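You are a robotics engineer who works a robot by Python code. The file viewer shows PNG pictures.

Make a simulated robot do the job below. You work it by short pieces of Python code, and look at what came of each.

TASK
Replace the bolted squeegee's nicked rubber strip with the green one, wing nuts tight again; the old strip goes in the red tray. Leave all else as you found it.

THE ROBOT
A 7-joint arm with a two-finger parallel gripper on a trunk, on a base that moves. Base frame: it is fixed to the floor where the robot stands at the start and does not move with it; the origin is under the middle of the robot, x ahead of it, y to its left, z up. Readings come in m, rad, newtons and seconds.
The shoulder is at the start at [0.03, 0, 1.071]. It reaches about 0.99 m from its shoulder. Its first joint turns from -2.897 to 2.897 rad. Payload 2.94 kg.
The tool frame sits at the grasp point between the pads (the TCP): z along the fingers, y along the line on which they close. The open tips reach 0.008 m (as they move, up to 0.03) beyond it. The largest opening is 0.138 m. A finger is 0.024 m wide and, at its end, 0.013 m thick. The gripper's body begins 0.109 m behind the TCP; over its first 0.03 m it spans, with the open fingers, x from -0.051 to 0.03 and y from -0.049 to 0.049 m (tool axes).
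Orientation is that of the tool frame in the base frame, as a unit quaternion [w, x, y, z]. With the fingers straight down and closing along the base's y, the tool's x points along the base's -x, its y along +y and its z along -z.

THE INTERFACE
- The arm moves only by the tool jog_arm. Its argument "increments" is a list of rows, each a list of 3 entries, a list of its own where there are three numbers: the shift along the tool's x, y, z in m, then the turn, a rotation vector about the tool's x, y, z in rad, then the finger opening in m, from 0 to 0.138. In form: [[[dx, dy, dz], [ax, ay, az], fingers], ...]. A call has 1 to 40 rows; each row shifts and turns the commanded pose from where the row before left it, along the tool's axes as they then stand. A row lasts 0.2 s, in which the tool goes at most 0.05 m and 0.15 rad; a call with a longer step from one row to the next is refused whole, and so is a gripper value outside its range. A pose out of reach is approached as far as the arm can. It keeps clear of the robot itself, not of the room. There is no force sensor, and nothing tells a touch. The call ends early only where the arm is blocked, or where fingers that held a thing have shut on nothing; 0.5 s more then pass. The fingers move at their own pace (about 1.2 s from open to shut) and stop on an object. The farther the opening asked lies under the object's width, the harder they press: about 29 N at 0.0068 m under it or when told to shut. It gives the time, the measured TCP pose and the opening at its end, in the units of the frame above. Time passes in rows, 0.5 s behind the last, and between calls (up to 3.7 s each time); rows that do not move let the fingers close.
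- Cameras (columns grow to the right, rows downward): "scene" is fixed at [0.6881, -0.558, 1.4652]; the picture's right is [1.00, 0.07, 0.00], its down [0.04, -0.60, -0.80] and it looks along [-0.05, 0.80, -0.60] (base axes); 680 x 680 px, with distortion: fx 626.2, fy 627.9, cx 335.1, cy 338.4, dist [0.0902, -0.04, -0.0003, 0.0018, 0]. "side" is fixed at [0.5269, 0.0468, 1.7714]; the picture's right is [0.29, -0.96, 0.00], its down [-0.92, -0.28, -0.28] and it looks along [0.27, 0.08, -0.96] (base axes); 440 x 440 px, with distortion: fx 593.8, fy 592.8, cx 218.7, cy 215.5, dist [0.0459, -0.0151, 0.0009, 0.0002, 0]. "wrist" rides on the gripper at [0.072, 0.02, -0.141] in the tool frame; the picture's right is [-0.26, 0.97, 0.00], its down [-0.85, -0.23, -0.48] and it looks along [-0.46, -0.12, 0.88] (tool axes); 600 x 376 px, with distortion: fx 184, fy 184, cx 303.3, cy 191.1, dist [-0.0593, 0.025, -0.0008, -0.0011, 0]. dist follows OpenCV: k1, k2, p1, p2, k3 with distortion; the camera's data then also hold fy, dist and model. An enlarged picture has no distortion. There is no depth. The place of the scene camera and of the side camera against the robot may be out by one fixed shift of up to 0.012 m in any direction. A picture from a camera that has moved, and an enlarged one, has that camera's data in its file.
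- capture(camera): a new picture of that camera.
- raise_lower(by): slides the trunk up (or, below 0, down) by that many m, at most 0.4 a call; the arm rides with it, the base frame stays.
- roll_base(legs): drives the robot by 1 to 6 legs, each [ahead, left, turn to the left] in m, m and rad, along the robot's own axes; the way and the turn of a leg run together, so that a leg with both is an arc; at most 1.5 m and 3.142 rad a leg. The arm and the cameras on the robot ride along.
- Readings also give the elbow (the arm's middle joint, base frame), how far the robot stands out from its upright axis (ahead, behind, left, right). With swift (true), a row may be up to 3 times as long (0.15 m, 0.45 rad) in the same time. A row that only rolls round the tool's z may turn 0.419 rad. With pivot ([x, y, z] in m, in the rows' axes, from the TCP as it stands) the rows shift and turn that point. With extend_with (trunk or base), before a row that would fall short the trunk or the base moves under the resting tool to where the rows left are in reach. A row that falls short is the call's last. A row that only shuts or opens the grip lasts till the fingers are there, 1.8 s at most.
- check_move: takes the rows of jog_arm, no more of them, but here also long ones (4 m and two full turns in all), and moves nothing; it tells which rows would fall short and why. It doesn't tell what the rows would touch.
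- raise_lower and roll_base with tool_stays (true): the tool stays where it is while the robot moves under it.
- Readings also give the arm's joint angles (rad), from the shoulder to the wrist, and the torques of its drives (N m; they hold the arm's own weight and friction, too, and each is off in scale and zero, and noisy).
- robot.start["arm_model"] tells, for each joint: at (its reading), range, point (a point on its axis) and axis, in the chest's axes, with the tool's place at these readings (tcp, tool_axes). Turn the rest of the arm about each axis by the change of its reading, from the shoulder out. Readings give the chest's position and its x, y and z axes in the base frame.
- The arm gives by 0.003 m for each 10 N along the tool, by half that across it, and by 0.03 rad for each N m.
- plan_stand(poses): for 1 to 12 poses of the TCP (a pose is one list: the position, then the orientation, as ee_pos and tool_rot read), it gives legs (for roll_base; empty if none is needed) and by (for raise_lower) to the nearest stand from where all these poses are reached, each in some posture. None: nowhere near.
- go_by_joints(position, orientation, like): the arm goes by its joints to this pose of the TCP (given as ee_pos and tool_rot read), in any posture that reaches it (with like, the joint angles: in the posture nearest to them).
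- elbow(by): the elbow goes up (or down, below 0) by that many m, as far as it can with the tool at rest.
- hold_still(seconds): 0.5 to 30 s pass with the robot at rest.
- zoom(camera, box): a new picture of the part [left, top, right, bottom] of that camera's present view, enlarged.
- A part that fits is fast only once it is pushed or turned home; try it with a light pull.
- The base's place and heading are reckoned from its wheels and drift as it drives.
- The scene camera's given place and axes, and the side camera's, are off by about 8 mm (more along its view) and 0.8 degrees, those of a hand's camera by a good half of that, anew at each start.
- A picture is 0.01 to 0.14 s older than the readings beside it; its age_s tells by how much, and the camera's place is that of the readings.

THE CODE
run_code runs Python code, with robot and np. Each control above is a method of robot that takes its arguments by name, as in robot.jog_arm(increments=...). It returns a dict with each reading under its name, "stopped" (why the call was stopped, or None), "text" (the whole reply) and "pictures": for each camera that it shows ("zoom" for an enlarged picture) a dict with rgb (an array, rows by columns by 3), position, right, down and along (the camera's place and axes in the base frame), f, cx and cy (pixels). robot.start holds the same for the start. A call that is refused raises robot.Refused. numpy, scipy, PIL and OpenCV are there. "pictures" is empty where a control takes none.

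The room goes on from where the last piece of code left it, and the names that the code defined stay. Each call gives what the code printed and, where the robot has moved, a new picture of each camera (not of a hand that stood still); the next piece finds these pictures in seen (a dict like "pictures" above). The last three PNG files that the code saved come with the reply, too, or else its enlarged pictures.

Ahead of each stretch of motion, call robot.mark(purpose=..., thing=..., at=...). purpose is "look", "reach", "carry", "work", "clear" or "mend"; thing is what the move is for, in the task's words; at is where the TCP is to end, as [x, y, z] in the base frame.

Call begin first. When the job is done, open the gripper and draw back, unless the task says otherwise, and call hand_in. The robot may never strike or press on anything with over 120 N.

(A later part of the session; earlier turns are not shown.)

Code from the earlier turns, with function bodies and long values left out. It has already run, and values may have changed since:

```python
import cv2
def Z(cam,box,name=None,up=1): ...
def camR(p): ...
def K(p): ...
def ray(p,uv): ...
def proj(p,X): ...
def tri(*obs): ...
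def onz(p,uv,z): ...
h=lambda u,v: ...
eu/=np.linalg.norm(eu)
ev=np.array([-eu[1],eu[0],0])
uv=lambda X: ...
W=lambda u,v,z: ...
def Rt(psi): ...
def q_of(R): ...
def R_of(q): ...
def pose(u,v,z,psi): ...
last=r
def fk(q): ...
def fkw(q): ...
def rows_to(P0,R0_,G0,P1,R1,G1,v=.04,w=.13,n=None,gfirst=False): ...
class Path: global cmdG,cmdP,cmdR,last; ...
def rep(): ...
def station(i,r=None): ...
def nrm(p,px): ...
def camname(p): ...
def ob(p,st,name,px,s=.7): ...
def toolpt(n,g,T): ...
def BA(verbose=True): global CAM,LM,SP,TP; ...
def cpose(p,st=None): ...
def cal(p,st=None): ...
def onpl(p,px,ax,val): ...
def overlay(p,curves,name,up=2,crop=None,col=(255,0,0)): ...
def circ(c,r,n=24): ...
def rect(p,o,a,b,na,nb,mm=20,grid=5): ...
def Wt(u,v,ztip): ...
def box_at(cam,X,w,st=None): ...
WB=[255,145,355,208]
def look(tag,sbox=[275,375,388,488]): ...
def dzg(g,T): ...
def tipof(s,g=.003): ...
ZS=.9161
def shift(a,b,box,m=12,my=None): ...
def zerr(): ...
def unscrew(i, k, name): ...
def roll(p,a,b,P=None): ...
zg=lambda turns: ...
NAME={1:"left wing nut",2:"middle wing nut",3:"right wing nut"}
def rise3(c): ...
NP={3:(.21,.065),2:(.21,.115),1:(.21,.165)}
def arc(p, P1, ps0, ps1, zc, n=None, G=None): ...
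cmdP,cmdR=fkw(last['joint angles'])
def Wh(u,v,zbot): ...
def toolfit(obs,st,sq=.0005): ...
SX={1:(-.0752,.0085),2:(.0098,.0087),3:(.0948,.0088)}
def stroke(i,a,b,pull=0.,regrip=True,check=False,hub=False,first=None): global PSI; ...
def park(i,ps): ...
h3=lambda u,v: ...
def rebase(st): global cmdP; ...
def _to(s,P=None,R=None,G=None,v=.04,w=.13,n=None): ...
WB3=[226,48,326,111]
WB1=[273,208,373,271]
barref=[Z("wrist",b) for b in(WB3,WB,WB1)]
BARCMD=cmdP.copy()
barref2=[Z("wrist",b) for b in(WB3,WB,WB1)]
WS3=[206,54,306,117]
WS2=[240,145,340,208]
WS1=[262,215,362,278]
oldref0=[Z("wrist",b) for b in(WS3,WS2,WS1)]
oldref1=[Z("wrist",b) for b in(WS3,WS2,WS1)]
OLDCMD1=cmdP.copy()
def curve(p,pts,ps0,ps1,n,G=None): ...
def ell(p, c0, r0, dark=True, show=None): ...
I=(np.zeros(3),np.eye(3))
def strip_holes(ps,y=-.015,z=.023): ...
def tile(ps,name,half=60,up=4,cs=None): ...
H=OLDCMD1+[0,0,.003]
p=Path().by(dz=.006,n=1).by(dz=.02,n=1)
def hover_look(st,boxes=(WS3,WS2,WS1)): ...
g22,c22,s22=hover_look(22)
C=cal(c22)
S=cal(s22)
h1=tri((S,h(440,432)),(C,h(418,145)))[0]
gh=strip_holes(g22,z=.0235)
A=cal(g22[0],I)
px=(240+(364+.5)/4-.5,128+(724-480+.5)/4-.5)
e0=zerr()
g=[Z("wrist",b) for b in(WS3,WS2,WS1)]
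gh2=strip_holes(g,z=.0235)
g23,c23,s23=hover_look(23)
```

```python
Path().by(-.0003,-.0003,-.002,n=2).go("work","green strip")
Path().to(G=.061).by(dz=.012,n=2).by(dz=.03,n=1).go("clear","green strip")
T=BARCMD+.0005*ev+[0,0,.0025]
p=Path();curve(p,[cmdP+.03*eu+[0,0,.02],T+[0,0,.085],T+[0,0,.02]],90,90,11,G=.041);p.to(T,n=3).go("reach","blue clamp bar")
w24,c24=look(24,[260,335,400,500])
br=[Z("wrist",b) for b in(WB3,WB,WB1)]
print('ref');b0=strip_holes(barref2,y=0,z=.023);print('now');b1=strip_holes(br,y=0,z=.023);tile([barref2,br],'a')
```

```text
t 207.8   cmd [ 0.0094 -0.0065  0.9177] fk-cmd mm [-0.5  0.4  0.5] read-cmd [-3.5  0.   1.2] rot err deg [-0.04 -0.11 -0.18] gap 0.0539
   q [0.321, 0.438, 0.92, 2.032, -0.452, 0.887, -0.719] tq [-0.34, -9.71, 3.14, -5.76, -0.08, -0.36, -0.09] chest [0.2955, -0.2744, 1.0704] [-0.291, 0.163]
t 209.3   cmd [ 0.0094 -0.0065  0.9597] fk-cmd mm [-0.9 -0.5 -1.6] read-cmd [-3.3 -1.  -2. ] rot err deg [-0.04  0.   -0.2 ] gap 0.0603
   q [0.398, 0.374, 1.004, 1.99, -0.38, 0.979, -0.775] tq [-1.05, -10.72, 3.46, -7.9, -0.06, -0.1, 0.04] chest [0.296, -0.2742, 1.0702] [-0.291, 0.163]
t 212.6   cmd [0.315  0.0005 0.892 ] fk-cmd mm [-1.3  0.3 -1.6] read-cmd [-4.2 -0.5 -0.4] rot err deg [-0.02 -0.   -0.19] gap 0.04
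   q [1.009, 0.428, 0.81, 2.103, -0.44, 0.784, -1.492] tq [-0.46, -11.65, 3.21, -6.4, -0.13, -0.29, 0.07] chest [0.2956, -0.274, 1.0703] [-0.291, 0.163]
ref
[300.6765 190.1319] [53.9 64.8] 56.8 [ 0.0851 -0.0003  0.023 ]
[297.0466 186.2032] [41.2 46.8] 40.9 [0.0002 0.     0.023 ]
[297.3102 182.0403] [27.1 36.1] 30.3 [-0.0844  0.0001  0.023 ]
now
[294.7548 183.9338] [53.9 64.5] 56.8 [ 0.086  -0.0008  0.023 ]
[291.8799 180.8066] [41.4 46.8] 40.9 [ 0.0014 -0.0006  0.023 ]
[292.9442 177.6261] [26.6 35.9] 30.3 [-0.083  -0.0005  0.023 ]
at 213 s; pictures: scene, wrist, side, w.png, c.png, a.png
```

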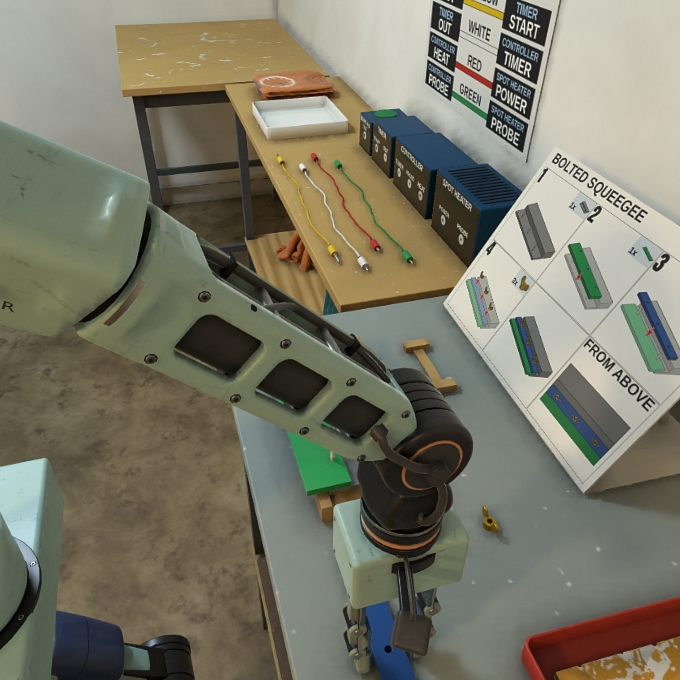

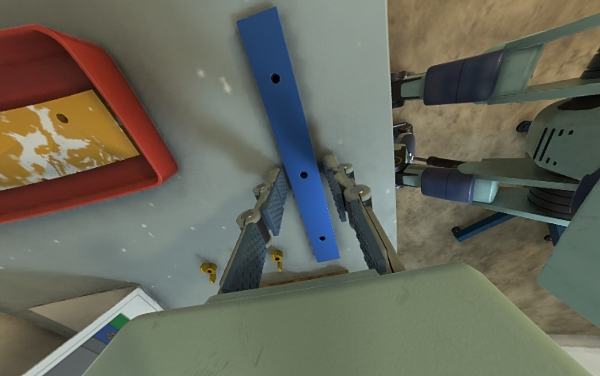

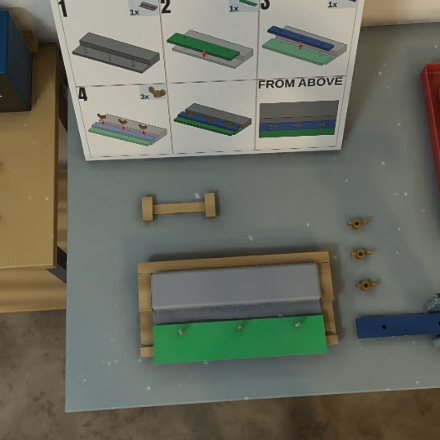

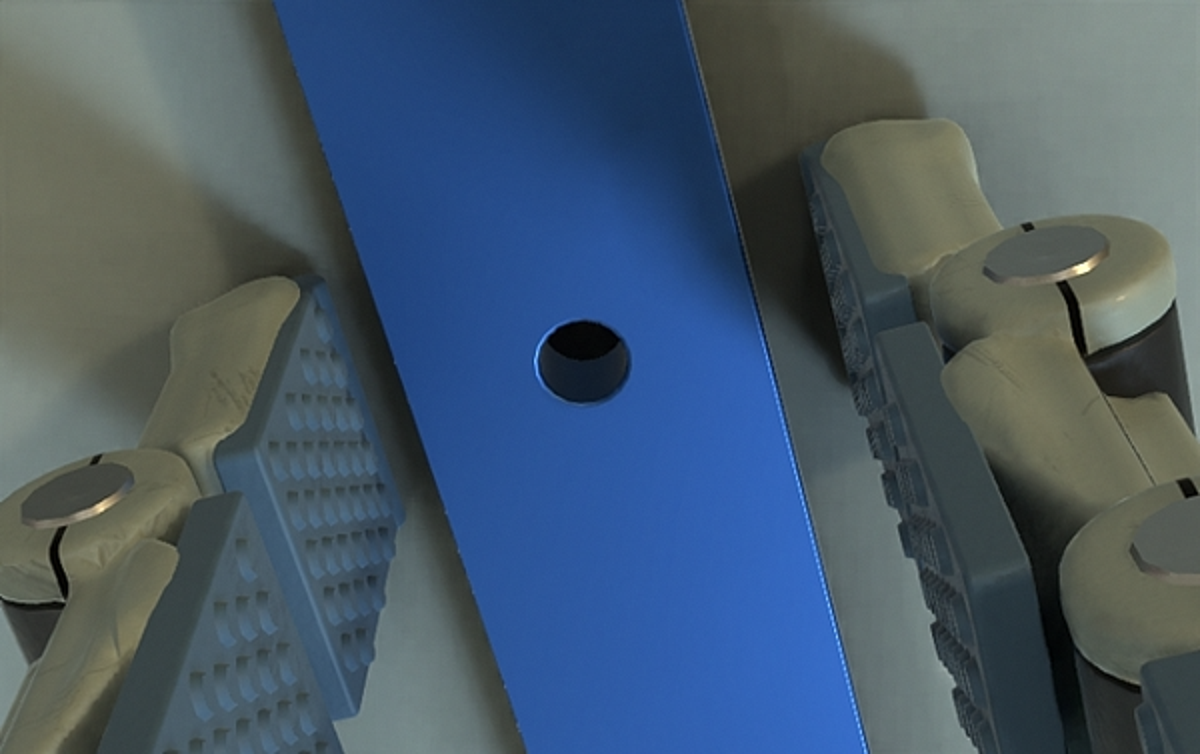

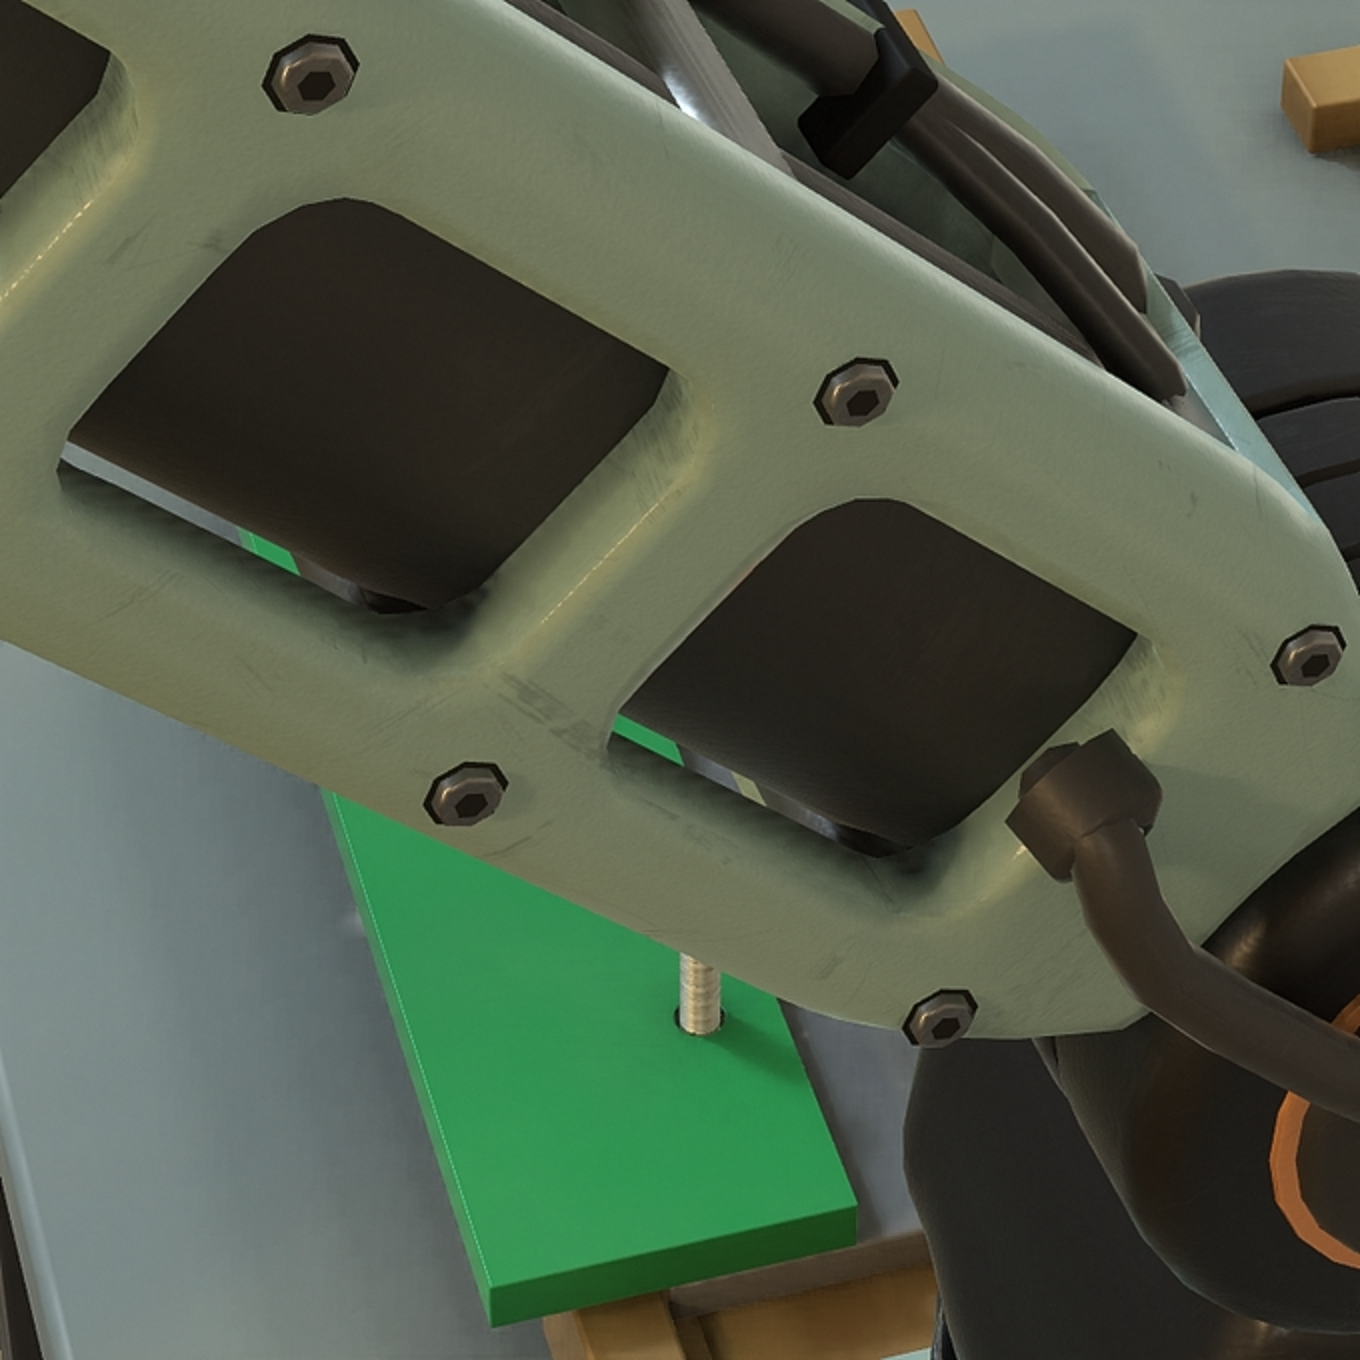

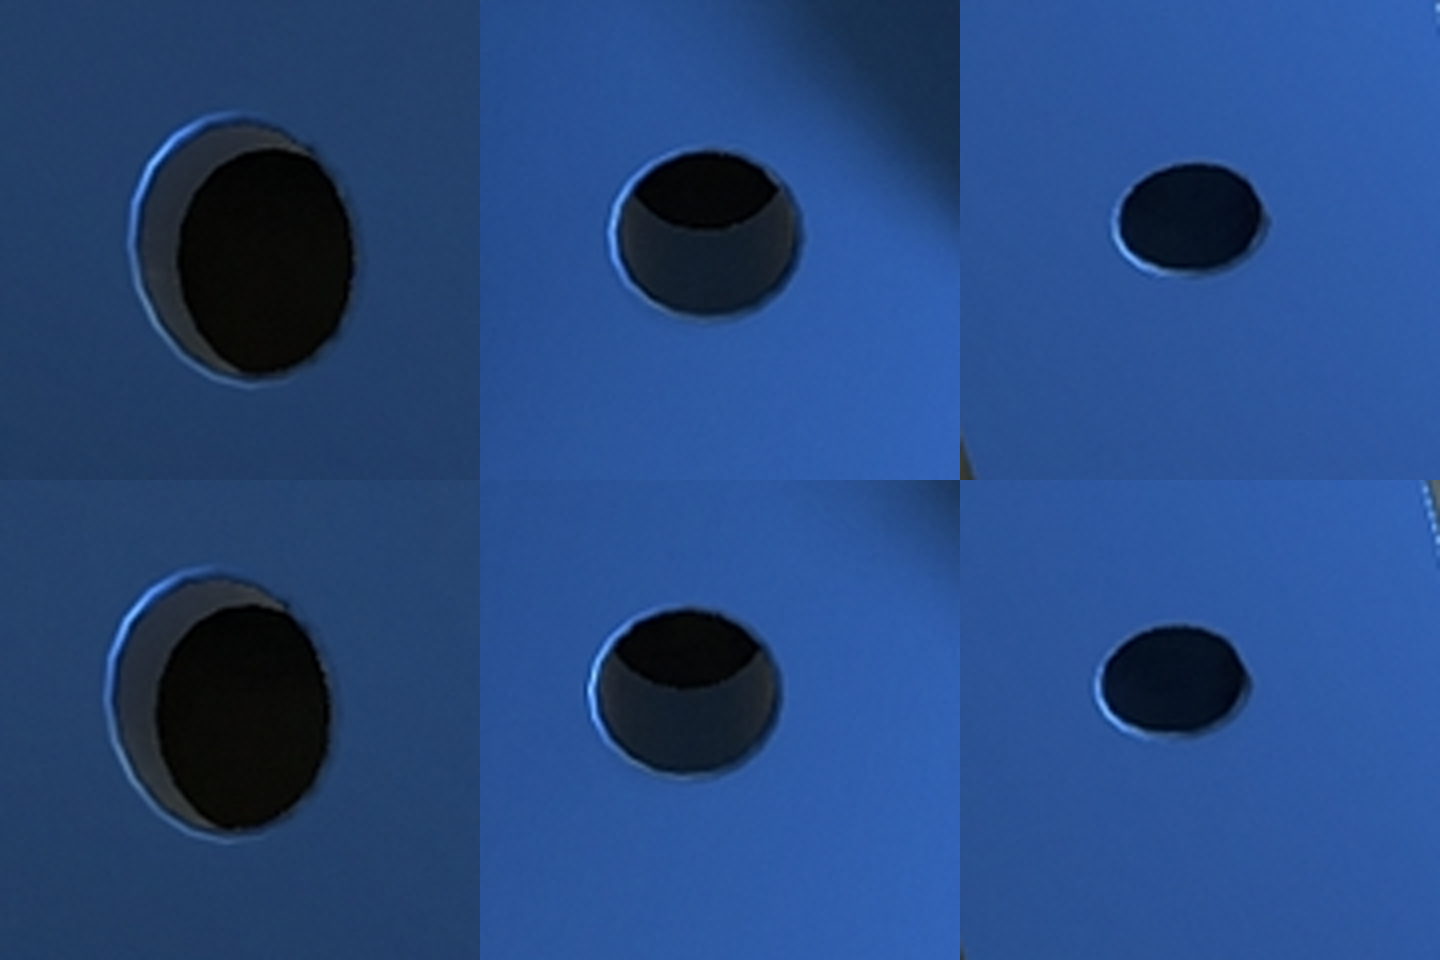

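```python
Path().by(.0009,.0005,-.0004,G=.036).to(G=.022).go("reach","blue clamp bar")
assert .028<last['finger_gap']<.032
H=W(.0097,.0086,.9535)
p=Path().by(dz=.008,n=1).by(dz=.05,n=2)
curve(p,[W(.315,0,.99),H+[0,0,.035]+.04*eu,H+[0,0,.010]],90,90,13);p.to(H,n=3).go("carry","blue clamp bar")
g25,c25,s25=hover_look(25,(WB3,WB,WB1));tile([barref,g25],'a')
```

```text
t 213.5   cmd [0.3159 0.001  0.8916] fk-cmd mm [-0.8  0.8 -1.2] read-cmd [-3.2 -0.1 -1.2] rot err deg [ 0.14 -0.08 -0.13] gap 0.0299
   q [1.009, 0.429, 0.808, 2.101, -0.442, 0.782, -1.494] tq [0.12, -12.67, 3.78, -6.51, 0.06, -0.26, -0.07] chest [0.2956, -0.274, 1.0703] [-0.291, 0.163]
t 217.6   cmd [0.0097 0.0086 0.9535] fk-cmd mm [-0.7  0.2 -1.2] read-cmd [-4.  -1.1 -0.5] rot err deg [ 0.03 -0.06 -0.08] gap 0.0299
   q [0.356, 0.414, 0.955, 1.95, -0.407, 0.983, -0.778] tq [0.0, -12.71, 4.27, -7.65, 0.06, -0.22, -0.01] chest [0.2957, -0.274, 1.0702] [-0.291, 0.163]
at 218 s; pictures: scene, wrist, side, c.png, s.png, a.png
```

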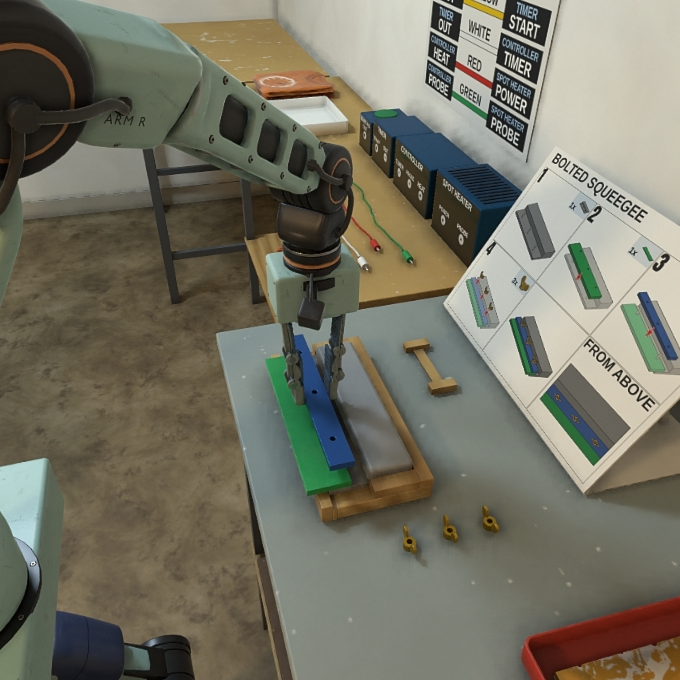

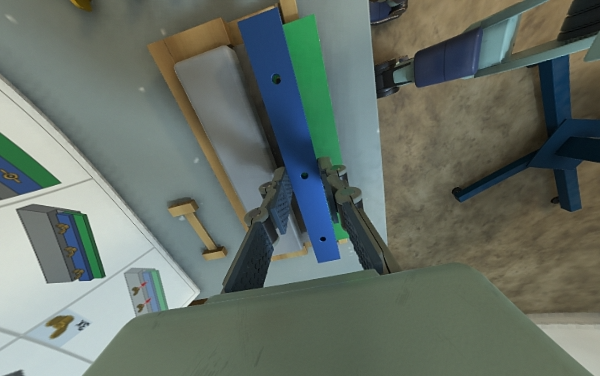

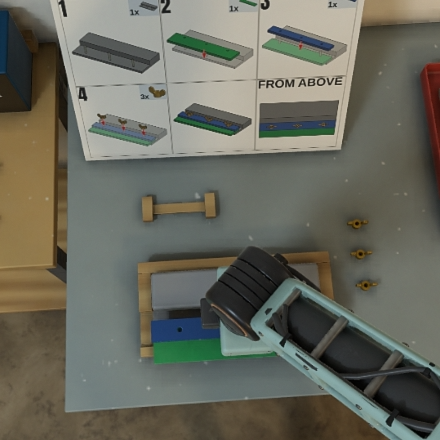

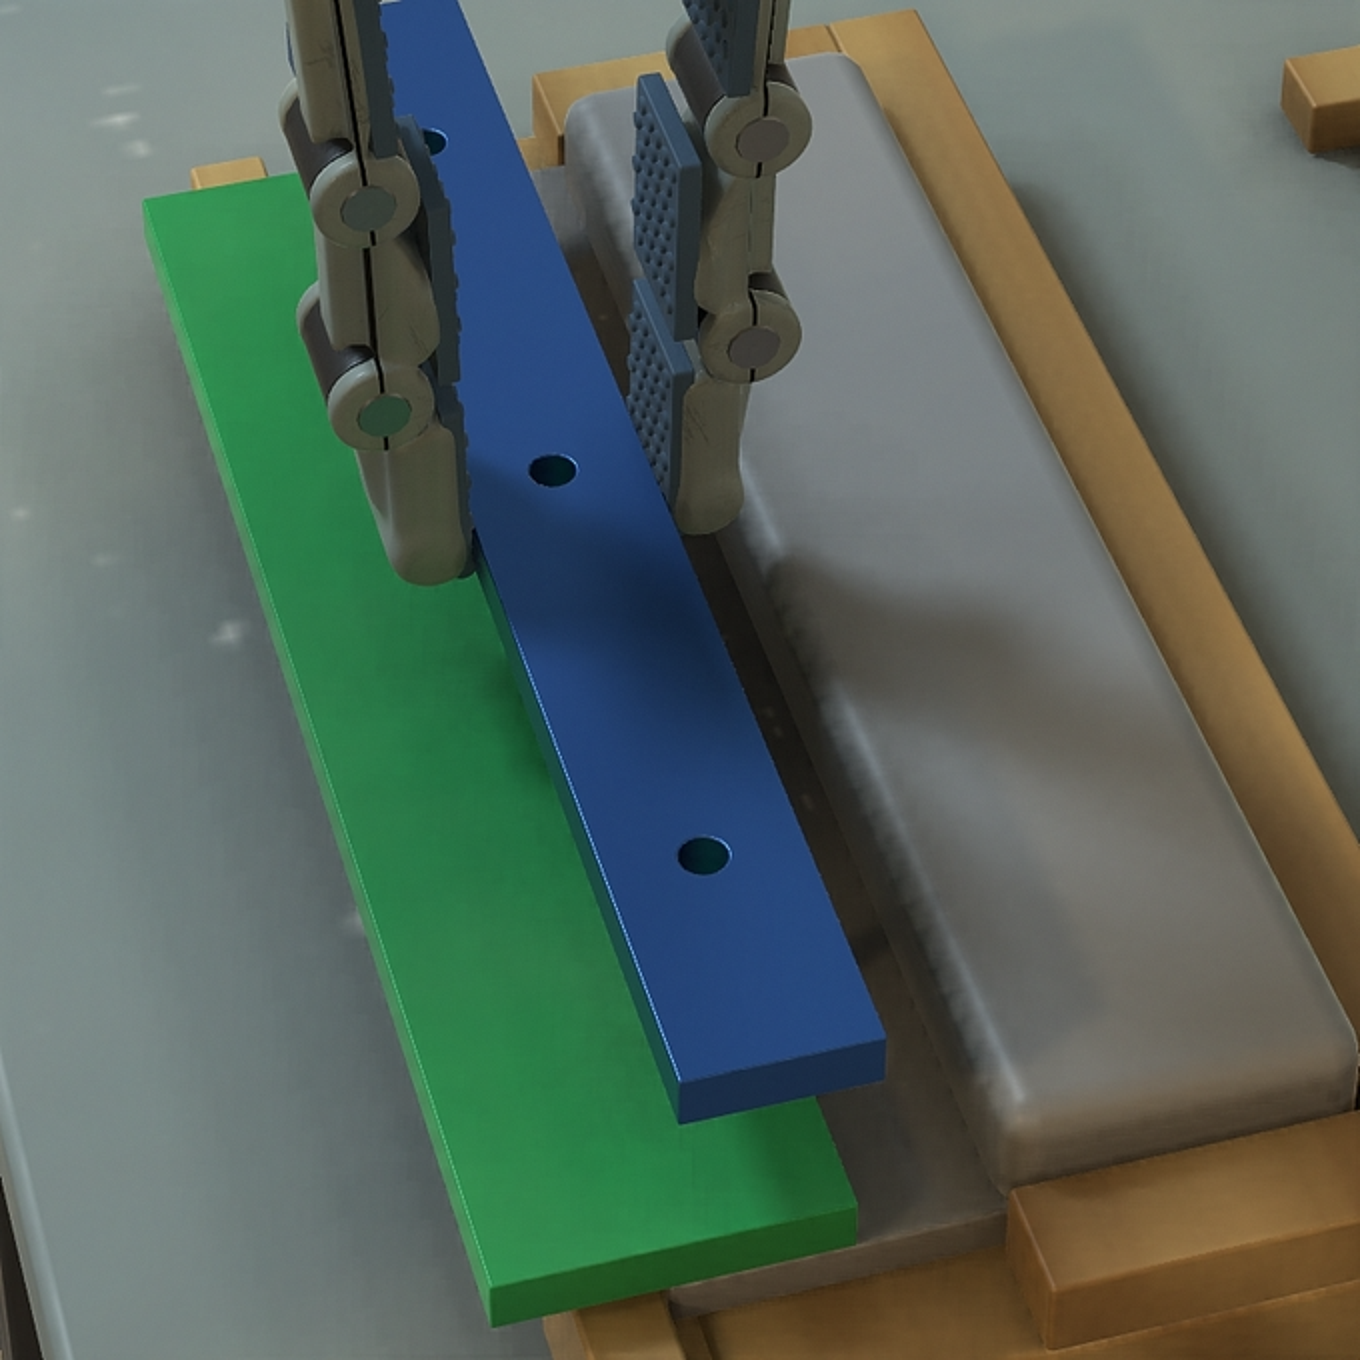

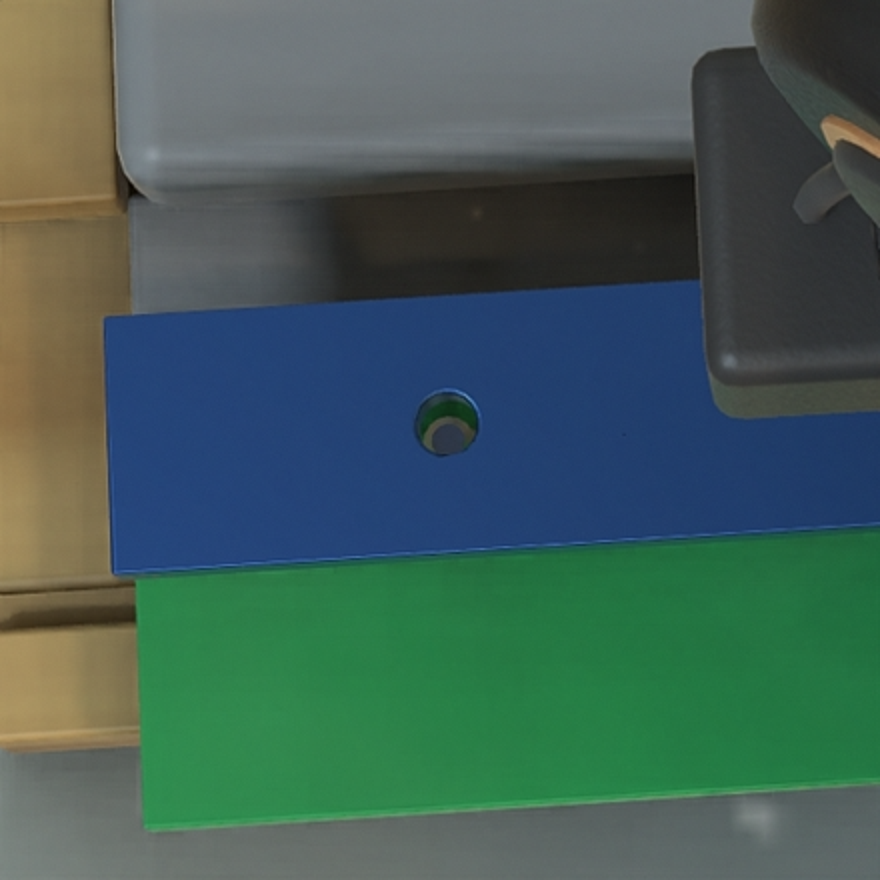

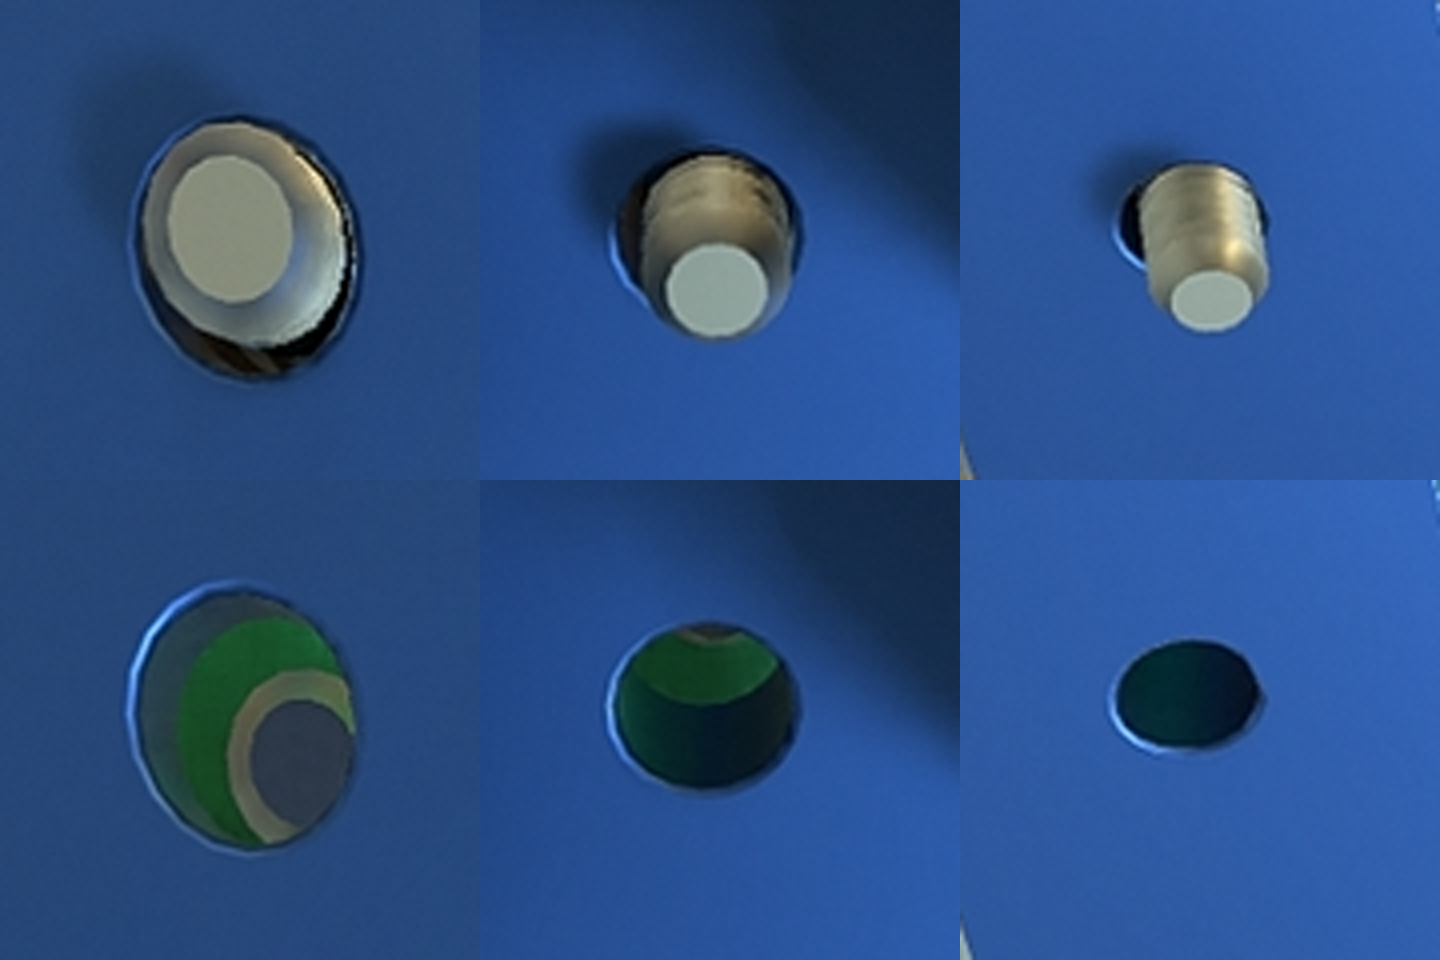

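```python
C=cal(c25);S=cal(s25)
h1=tri((S,h(447.5,423)),(C,h(425,142)))[0];st1=onz(S,h(448,440),ZS);print('hole1',h1,'stud1',st1)
h3_=onz(C,h(705,855.5),h1[2]);print('hole2',onz(C,h(553,470),h1[2]),'hole3',h3_)
gh=strip_holes(g25,y=0,z=.0232)
A=cal(g25[0],I);px=(240+(305+.5)/4-.5,128+(764-480+.5)/4-.5)
d3=onpl(A,px,2,.0232+h1[2]-.0005-ZS)-onpl(A,gh[0],2,.0232);d3=np.array([d3[0],-d3[1]]);d1=(st1-h1)[:2];print(d1*1e3,d3*1e3)
d=(d1+d3)/2
assert np.abs(d).max()<.0015 and np.abs(d1-d3).max()<.0008
e0=zerr()
Path().by(d[0],d[1],-.002,n=2).by(dz=-.007,n=4).go("carry","blue clamp bar")
g=[Z("wrist",b) for b in(WB3,WB,WB1)];gh2=strip_holes(g,y=0,z=.0232)
if zerr()-e0<1.5 and np.abs(np.array(gh2[1:])-np.array(gh[1:])).max()<1.5:
    Path().by(dz=-.012,n=4).by(dz=-.0072,n=5).go("work","blue clamp bar")
g26,c26,s26=hover_look(26);tile([g,g26],'a')
```

```text
hole1 [-0.0741  0.0091  0.9301] stud1 [-0.0748  0.0085  0.9161]
hole2 [0.0107 0.009  0.9301] hole3 [0.0955 0.0092 0.9301]
[301.3049 187.3211] [55.5 66.5] 56.8 [ 0.0854 -0.0001  0.0232]
[296.2803 184.0713] [41.7 46.8] 40.8 [ 0.0005 -0.      0.0232]
[296.474  181.2878] [27.1 36. ] 30.3 [-0.0844 -0.      0.0232]
[-0.7081 -0.6422] [-0.6774 -0.1195]
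t 219.1   cmd [0.009  0.0082 0.9445] fk-cmd mm [-1.5 -0.7 -1.4] read-cmd [-4.  -1.7 -1.4] rot err deg [-0.03 -0.04  0.01] gap 0.0299
   q [0.34, 0.428, 0.942, 1.962, -0.422, 0.962, -0.763] tq [-0.77, -12.11, 4.05, -7.8, 0.18, -0.14, 0.03] chest [0.2958, -0.274, 1.0702] [-0.291, 0.163]
[302.803  193.3297] [52.1 55.2] 56.8 [ 0.0847 -0.0002  0.0232]
[296.2133 184.0773] [42.4 47.1] 40.8 [ 0.0005 -0.0001  0.0232]
[296.3361 181.2267] [27.  35.8] 30.3 [-0.0843 -0.      0.0232]
t 221.1   cmd [0.009  0.0082 0.9253] fk-cmd mm [-1.4  0.4  1.2] read-cmd [-4.1 -1.1  2.1] rot err deg [-0.05 -0.01 -0.11] gap 0.0299
   q [0.335, 0.468, 0.941, 1.977, -0.471, 0.932, -0.723] tq [-1.1, -10.1, 3.45, -6.0, -0.02, -0.4, 0.09] chest [0.2955, -0.2744, 1.0701] [-0.291, 0.163]
at 221 s; pictures: scene, wrist, side, c.png, s.png, a.png
```

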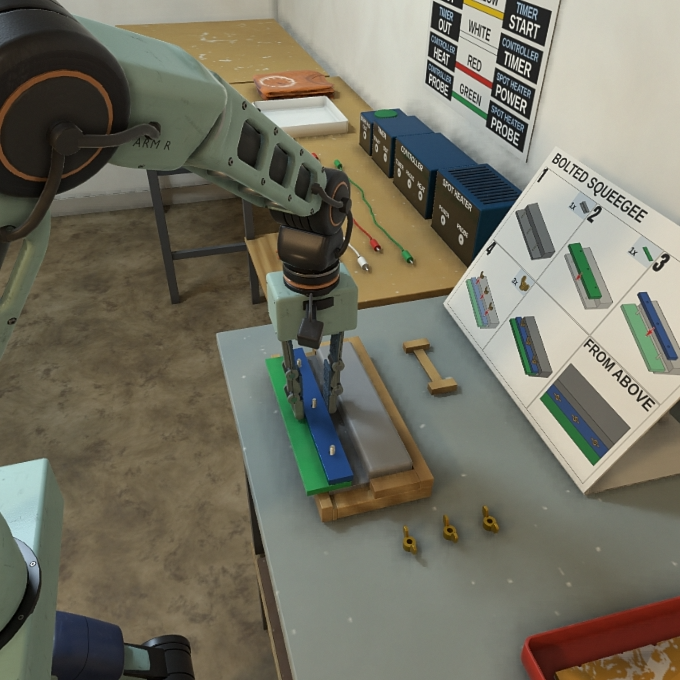

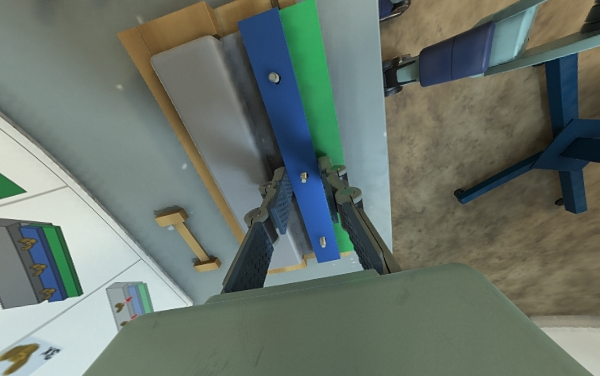

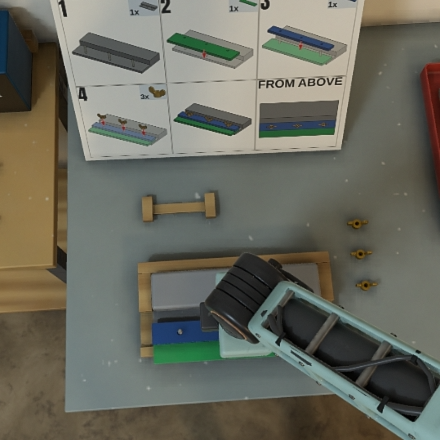

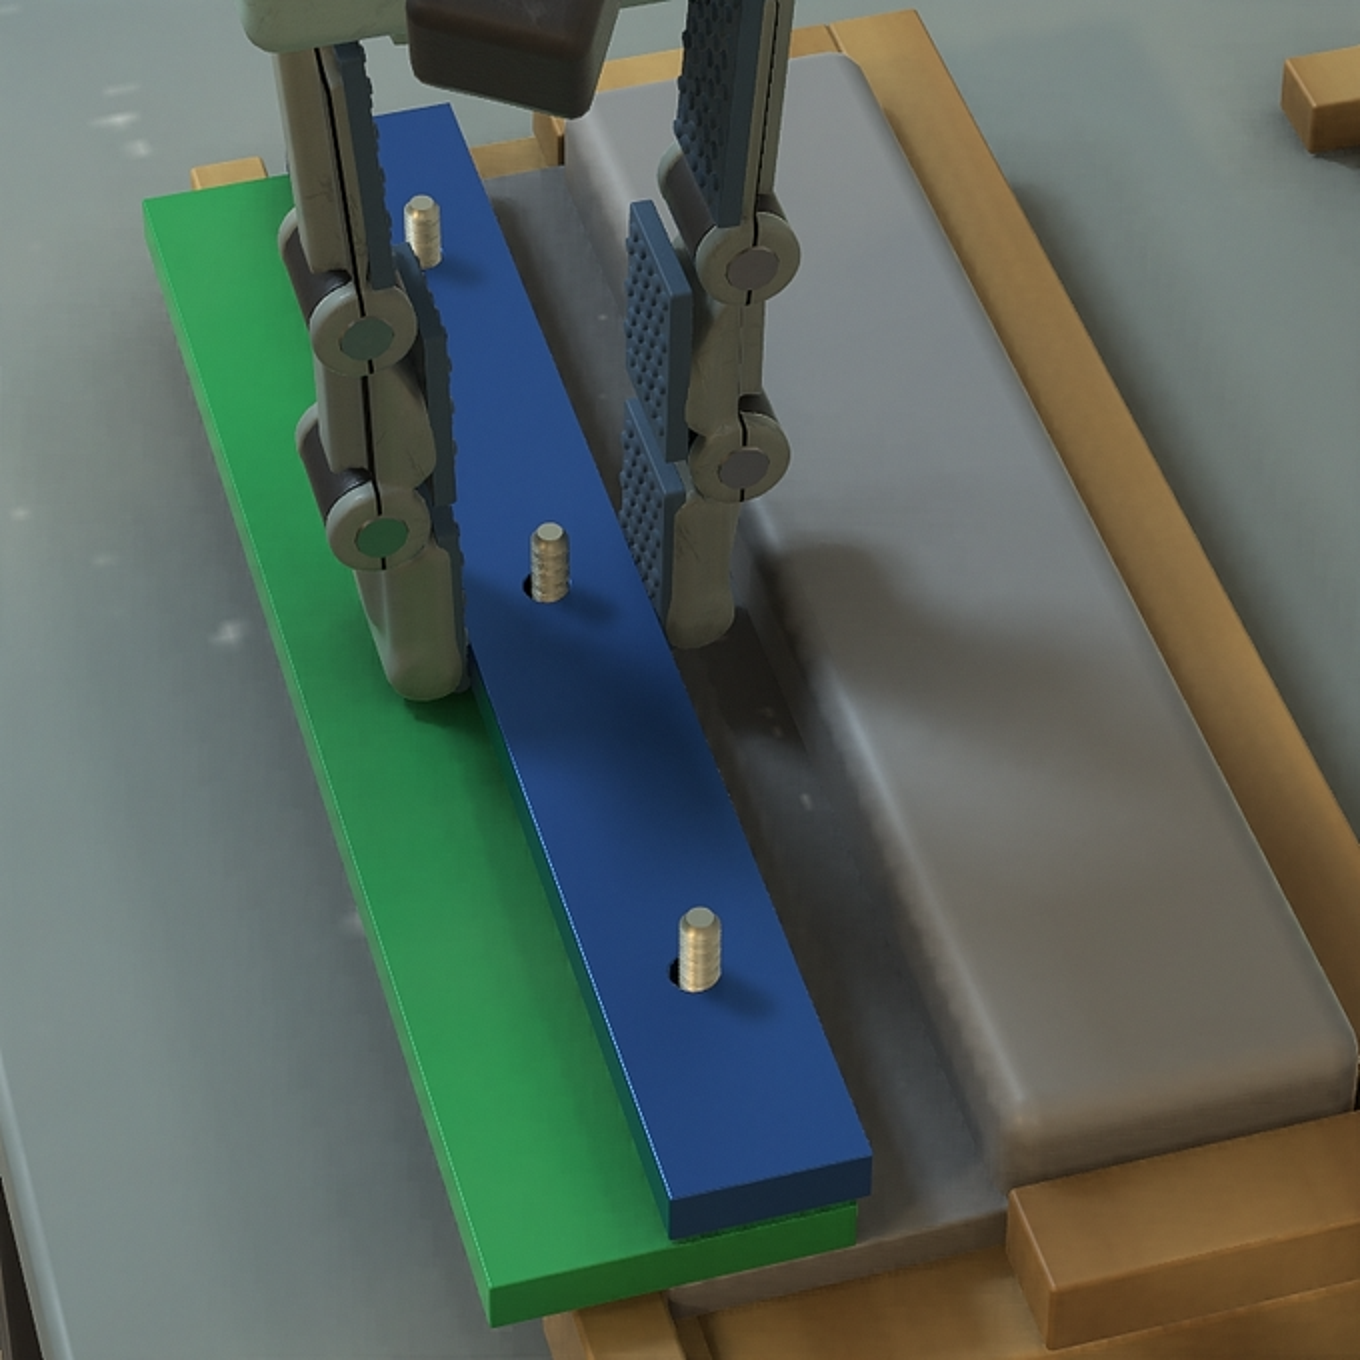

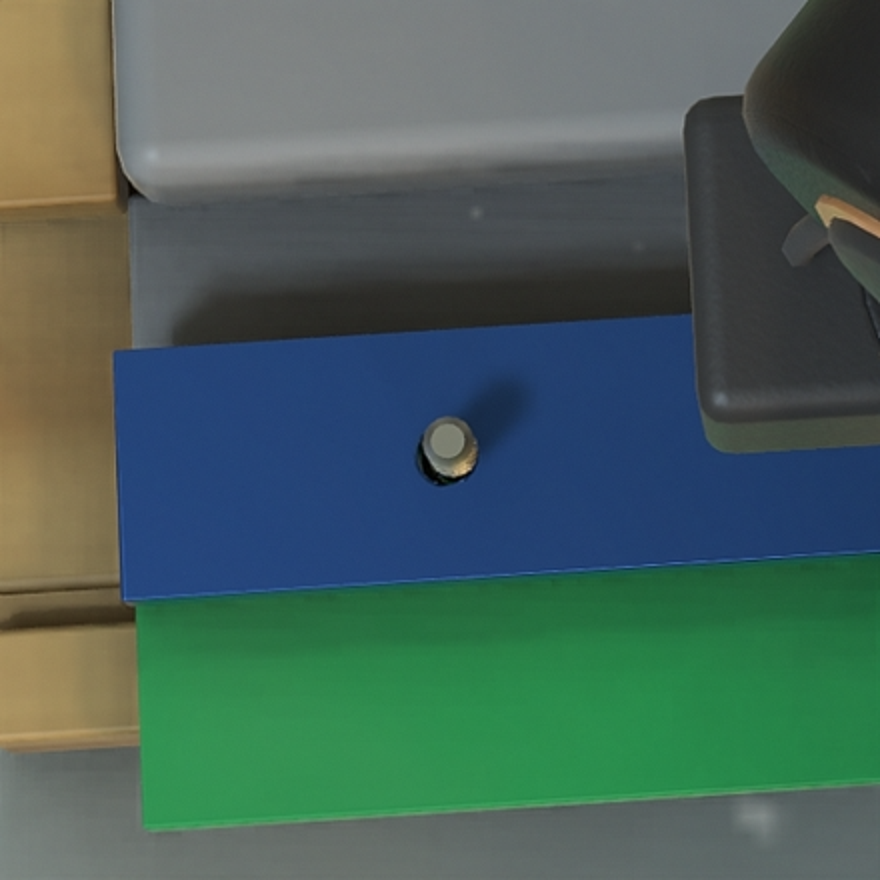

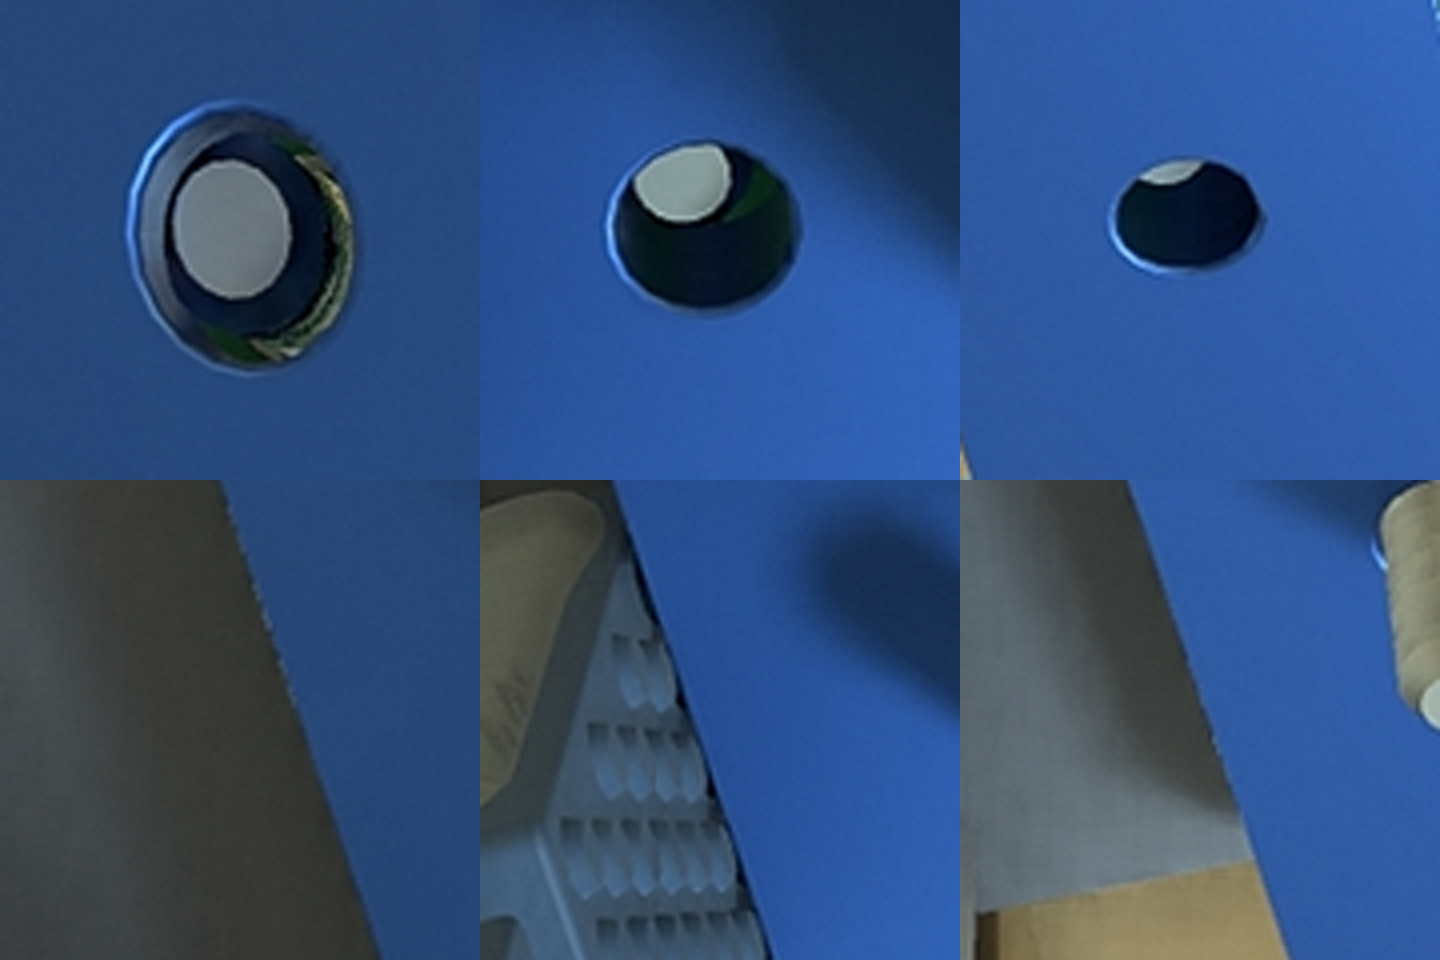

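```python
ns={i:Z("side",box_at('side',[*NP[i],.867],74)) for i in(1,2,3)};nc=Z("scene",[390,470,510,590])
NPm={}
for i in(1,2,3):
    o=[]
    for p_ in(ns[i],nc):
        A=cal(p_);X=[NP[i][0]-.001,NP[i][1],.8675];c0=proj(A,X)[0];r0=np.linalg.norm(proj(A,circ(X,.0032))-c0,axis=1).mean()
        g=cv2.GaussianBlur(p_['rgb'].astype('f4').sum(2),(0,0),r0/2);l,t=(c0-8).astype(int);j=np.unravel_index(np.argmin(g[t:t+16,l:l+16]),(16,16))
        cc,dd=ell(p_,(c0+[l+j[1],t+j[0]])/2,r0);o.append((A,cc));print('  ',cc,dd,2*r0)
    NPm[i]=tri(*o);print(i,NPm[i])
Path().by(.0006,.0006,.0022,n=2).go("work","blue clamp bar")
Path().to(G=.036).by(dz=.012,n=2).by(dz=.02,n=1).go("clear","blue clamp bar")
OFF=np.array([0,0,.001]);ZT=.8583
def reach_nut(i,ps0,n=None):
    u,v=NPm[i][0][:2];T=Wh(u,v,ZT)
    n=n or max(10,int(np.ceil(abs(np.radians(90-ps0))/.148)))
    p=Path();curve(p,[cmdP+.03*eu+[0,0,.02],T+[0,0,.095],T+[0,0,.025]],ps0,90,n,G=.026);p.to(T+[0,0,.006],n=2).to(T+[0,0,.0005],n=2).go("reach",NAME[i])
    return look('tmp',box_at('scene',[*NP[i],.89],113))
assert all(np.abs(NPm[i][0][:2]-NP[i]).max()<.003 for i in NPm)
w,c=reach_nut(2,90)
sq2=Z("side",[140,290,340,380],"s",3)
```

```text
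[219.7533 228.5058] (23.231271743774414, 25.234548568725586) 23.54638888073642
   [563.2557 289.0479] (25.775041580200195, 34.01901626586914) 29.153583883330423
1 (array([0.2099, 0.1631, 0.868 ]), [0.0001, 0.0001])
   [217.8286 224.4181] (23.75301170349121, 25.674800872802734) 24.102031219535906
   [338.9583 342.7852] (26.865360260009766, 33.8746223449707) 29.69848495275198
2 (array([0.2092, 0.114 , 0.8679]), [0.0001, 0.0001])
   [225.2188 221.5272] (24.105741500854492, 26.15473175048828) 24.65469892182602
   [110.4526 407.312 ] (28.18485450744629, 34.109466552734375) 30.30028457076199
3 (array([0.2106, 0.0645, 0.8679]), [0.0001, 0.0001])
t 221.9   cmd [0.0096 0.0088 0.9275] fk-cmd mm [-0.7  0.3 -0.4] read-cmd [-3.  -1.2 -0.7] rot err deg [-0.04  0.04 -0.15] gap 0.0299
   q [0.339, 0.466, 0.941, 1.977, -0.468, 0.932, -0.728] tq [0.34, -11.81, 3.75, -7.3, -0.23, 0.13, -0.03] chest [0.2956, -0.274, 1.0699] [-0.291, 0.163]
t 223.3   cmd [0.0096 0.0088 0.9595] fk-cmd mm [-1.8 -0.  -1.7] read-cmd [-4.4  0.2 -2.1] rot err deg [-0.05  0.06 -0.18] gap 0.0356
   q [0.374, 0.415, 0.981, 1.941, -0.408, 1.0, -0.773] tq [-0.05, -11.91, 4.24, -7.72, 0.03, -0.13, -0.03] chest [0.2956, -0.2741, 1.07] [-0.291, 0.163]
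t 226.4   cmd [0.2092 0.114  0.8903] fk-cmd mm [-1.   0.  -1.7] read-cmd [-3.7 -0.8 -0. ] rot err deg [-0.04 -0.04 -0.04] gap 0.0257
   q [0.628, 0.665, 0.796, 1.768, -0.571, 0.956, -1.166] tq [-1.48, -13.8, 4.87, -6.07, 0.22, -0.59, 0.09] chest [0.2953, -0.2743, 1.0706] [-0.291, 0.163]
at 226 s; pictures: scene, wrist, side, w.png, c.png, s.png
```

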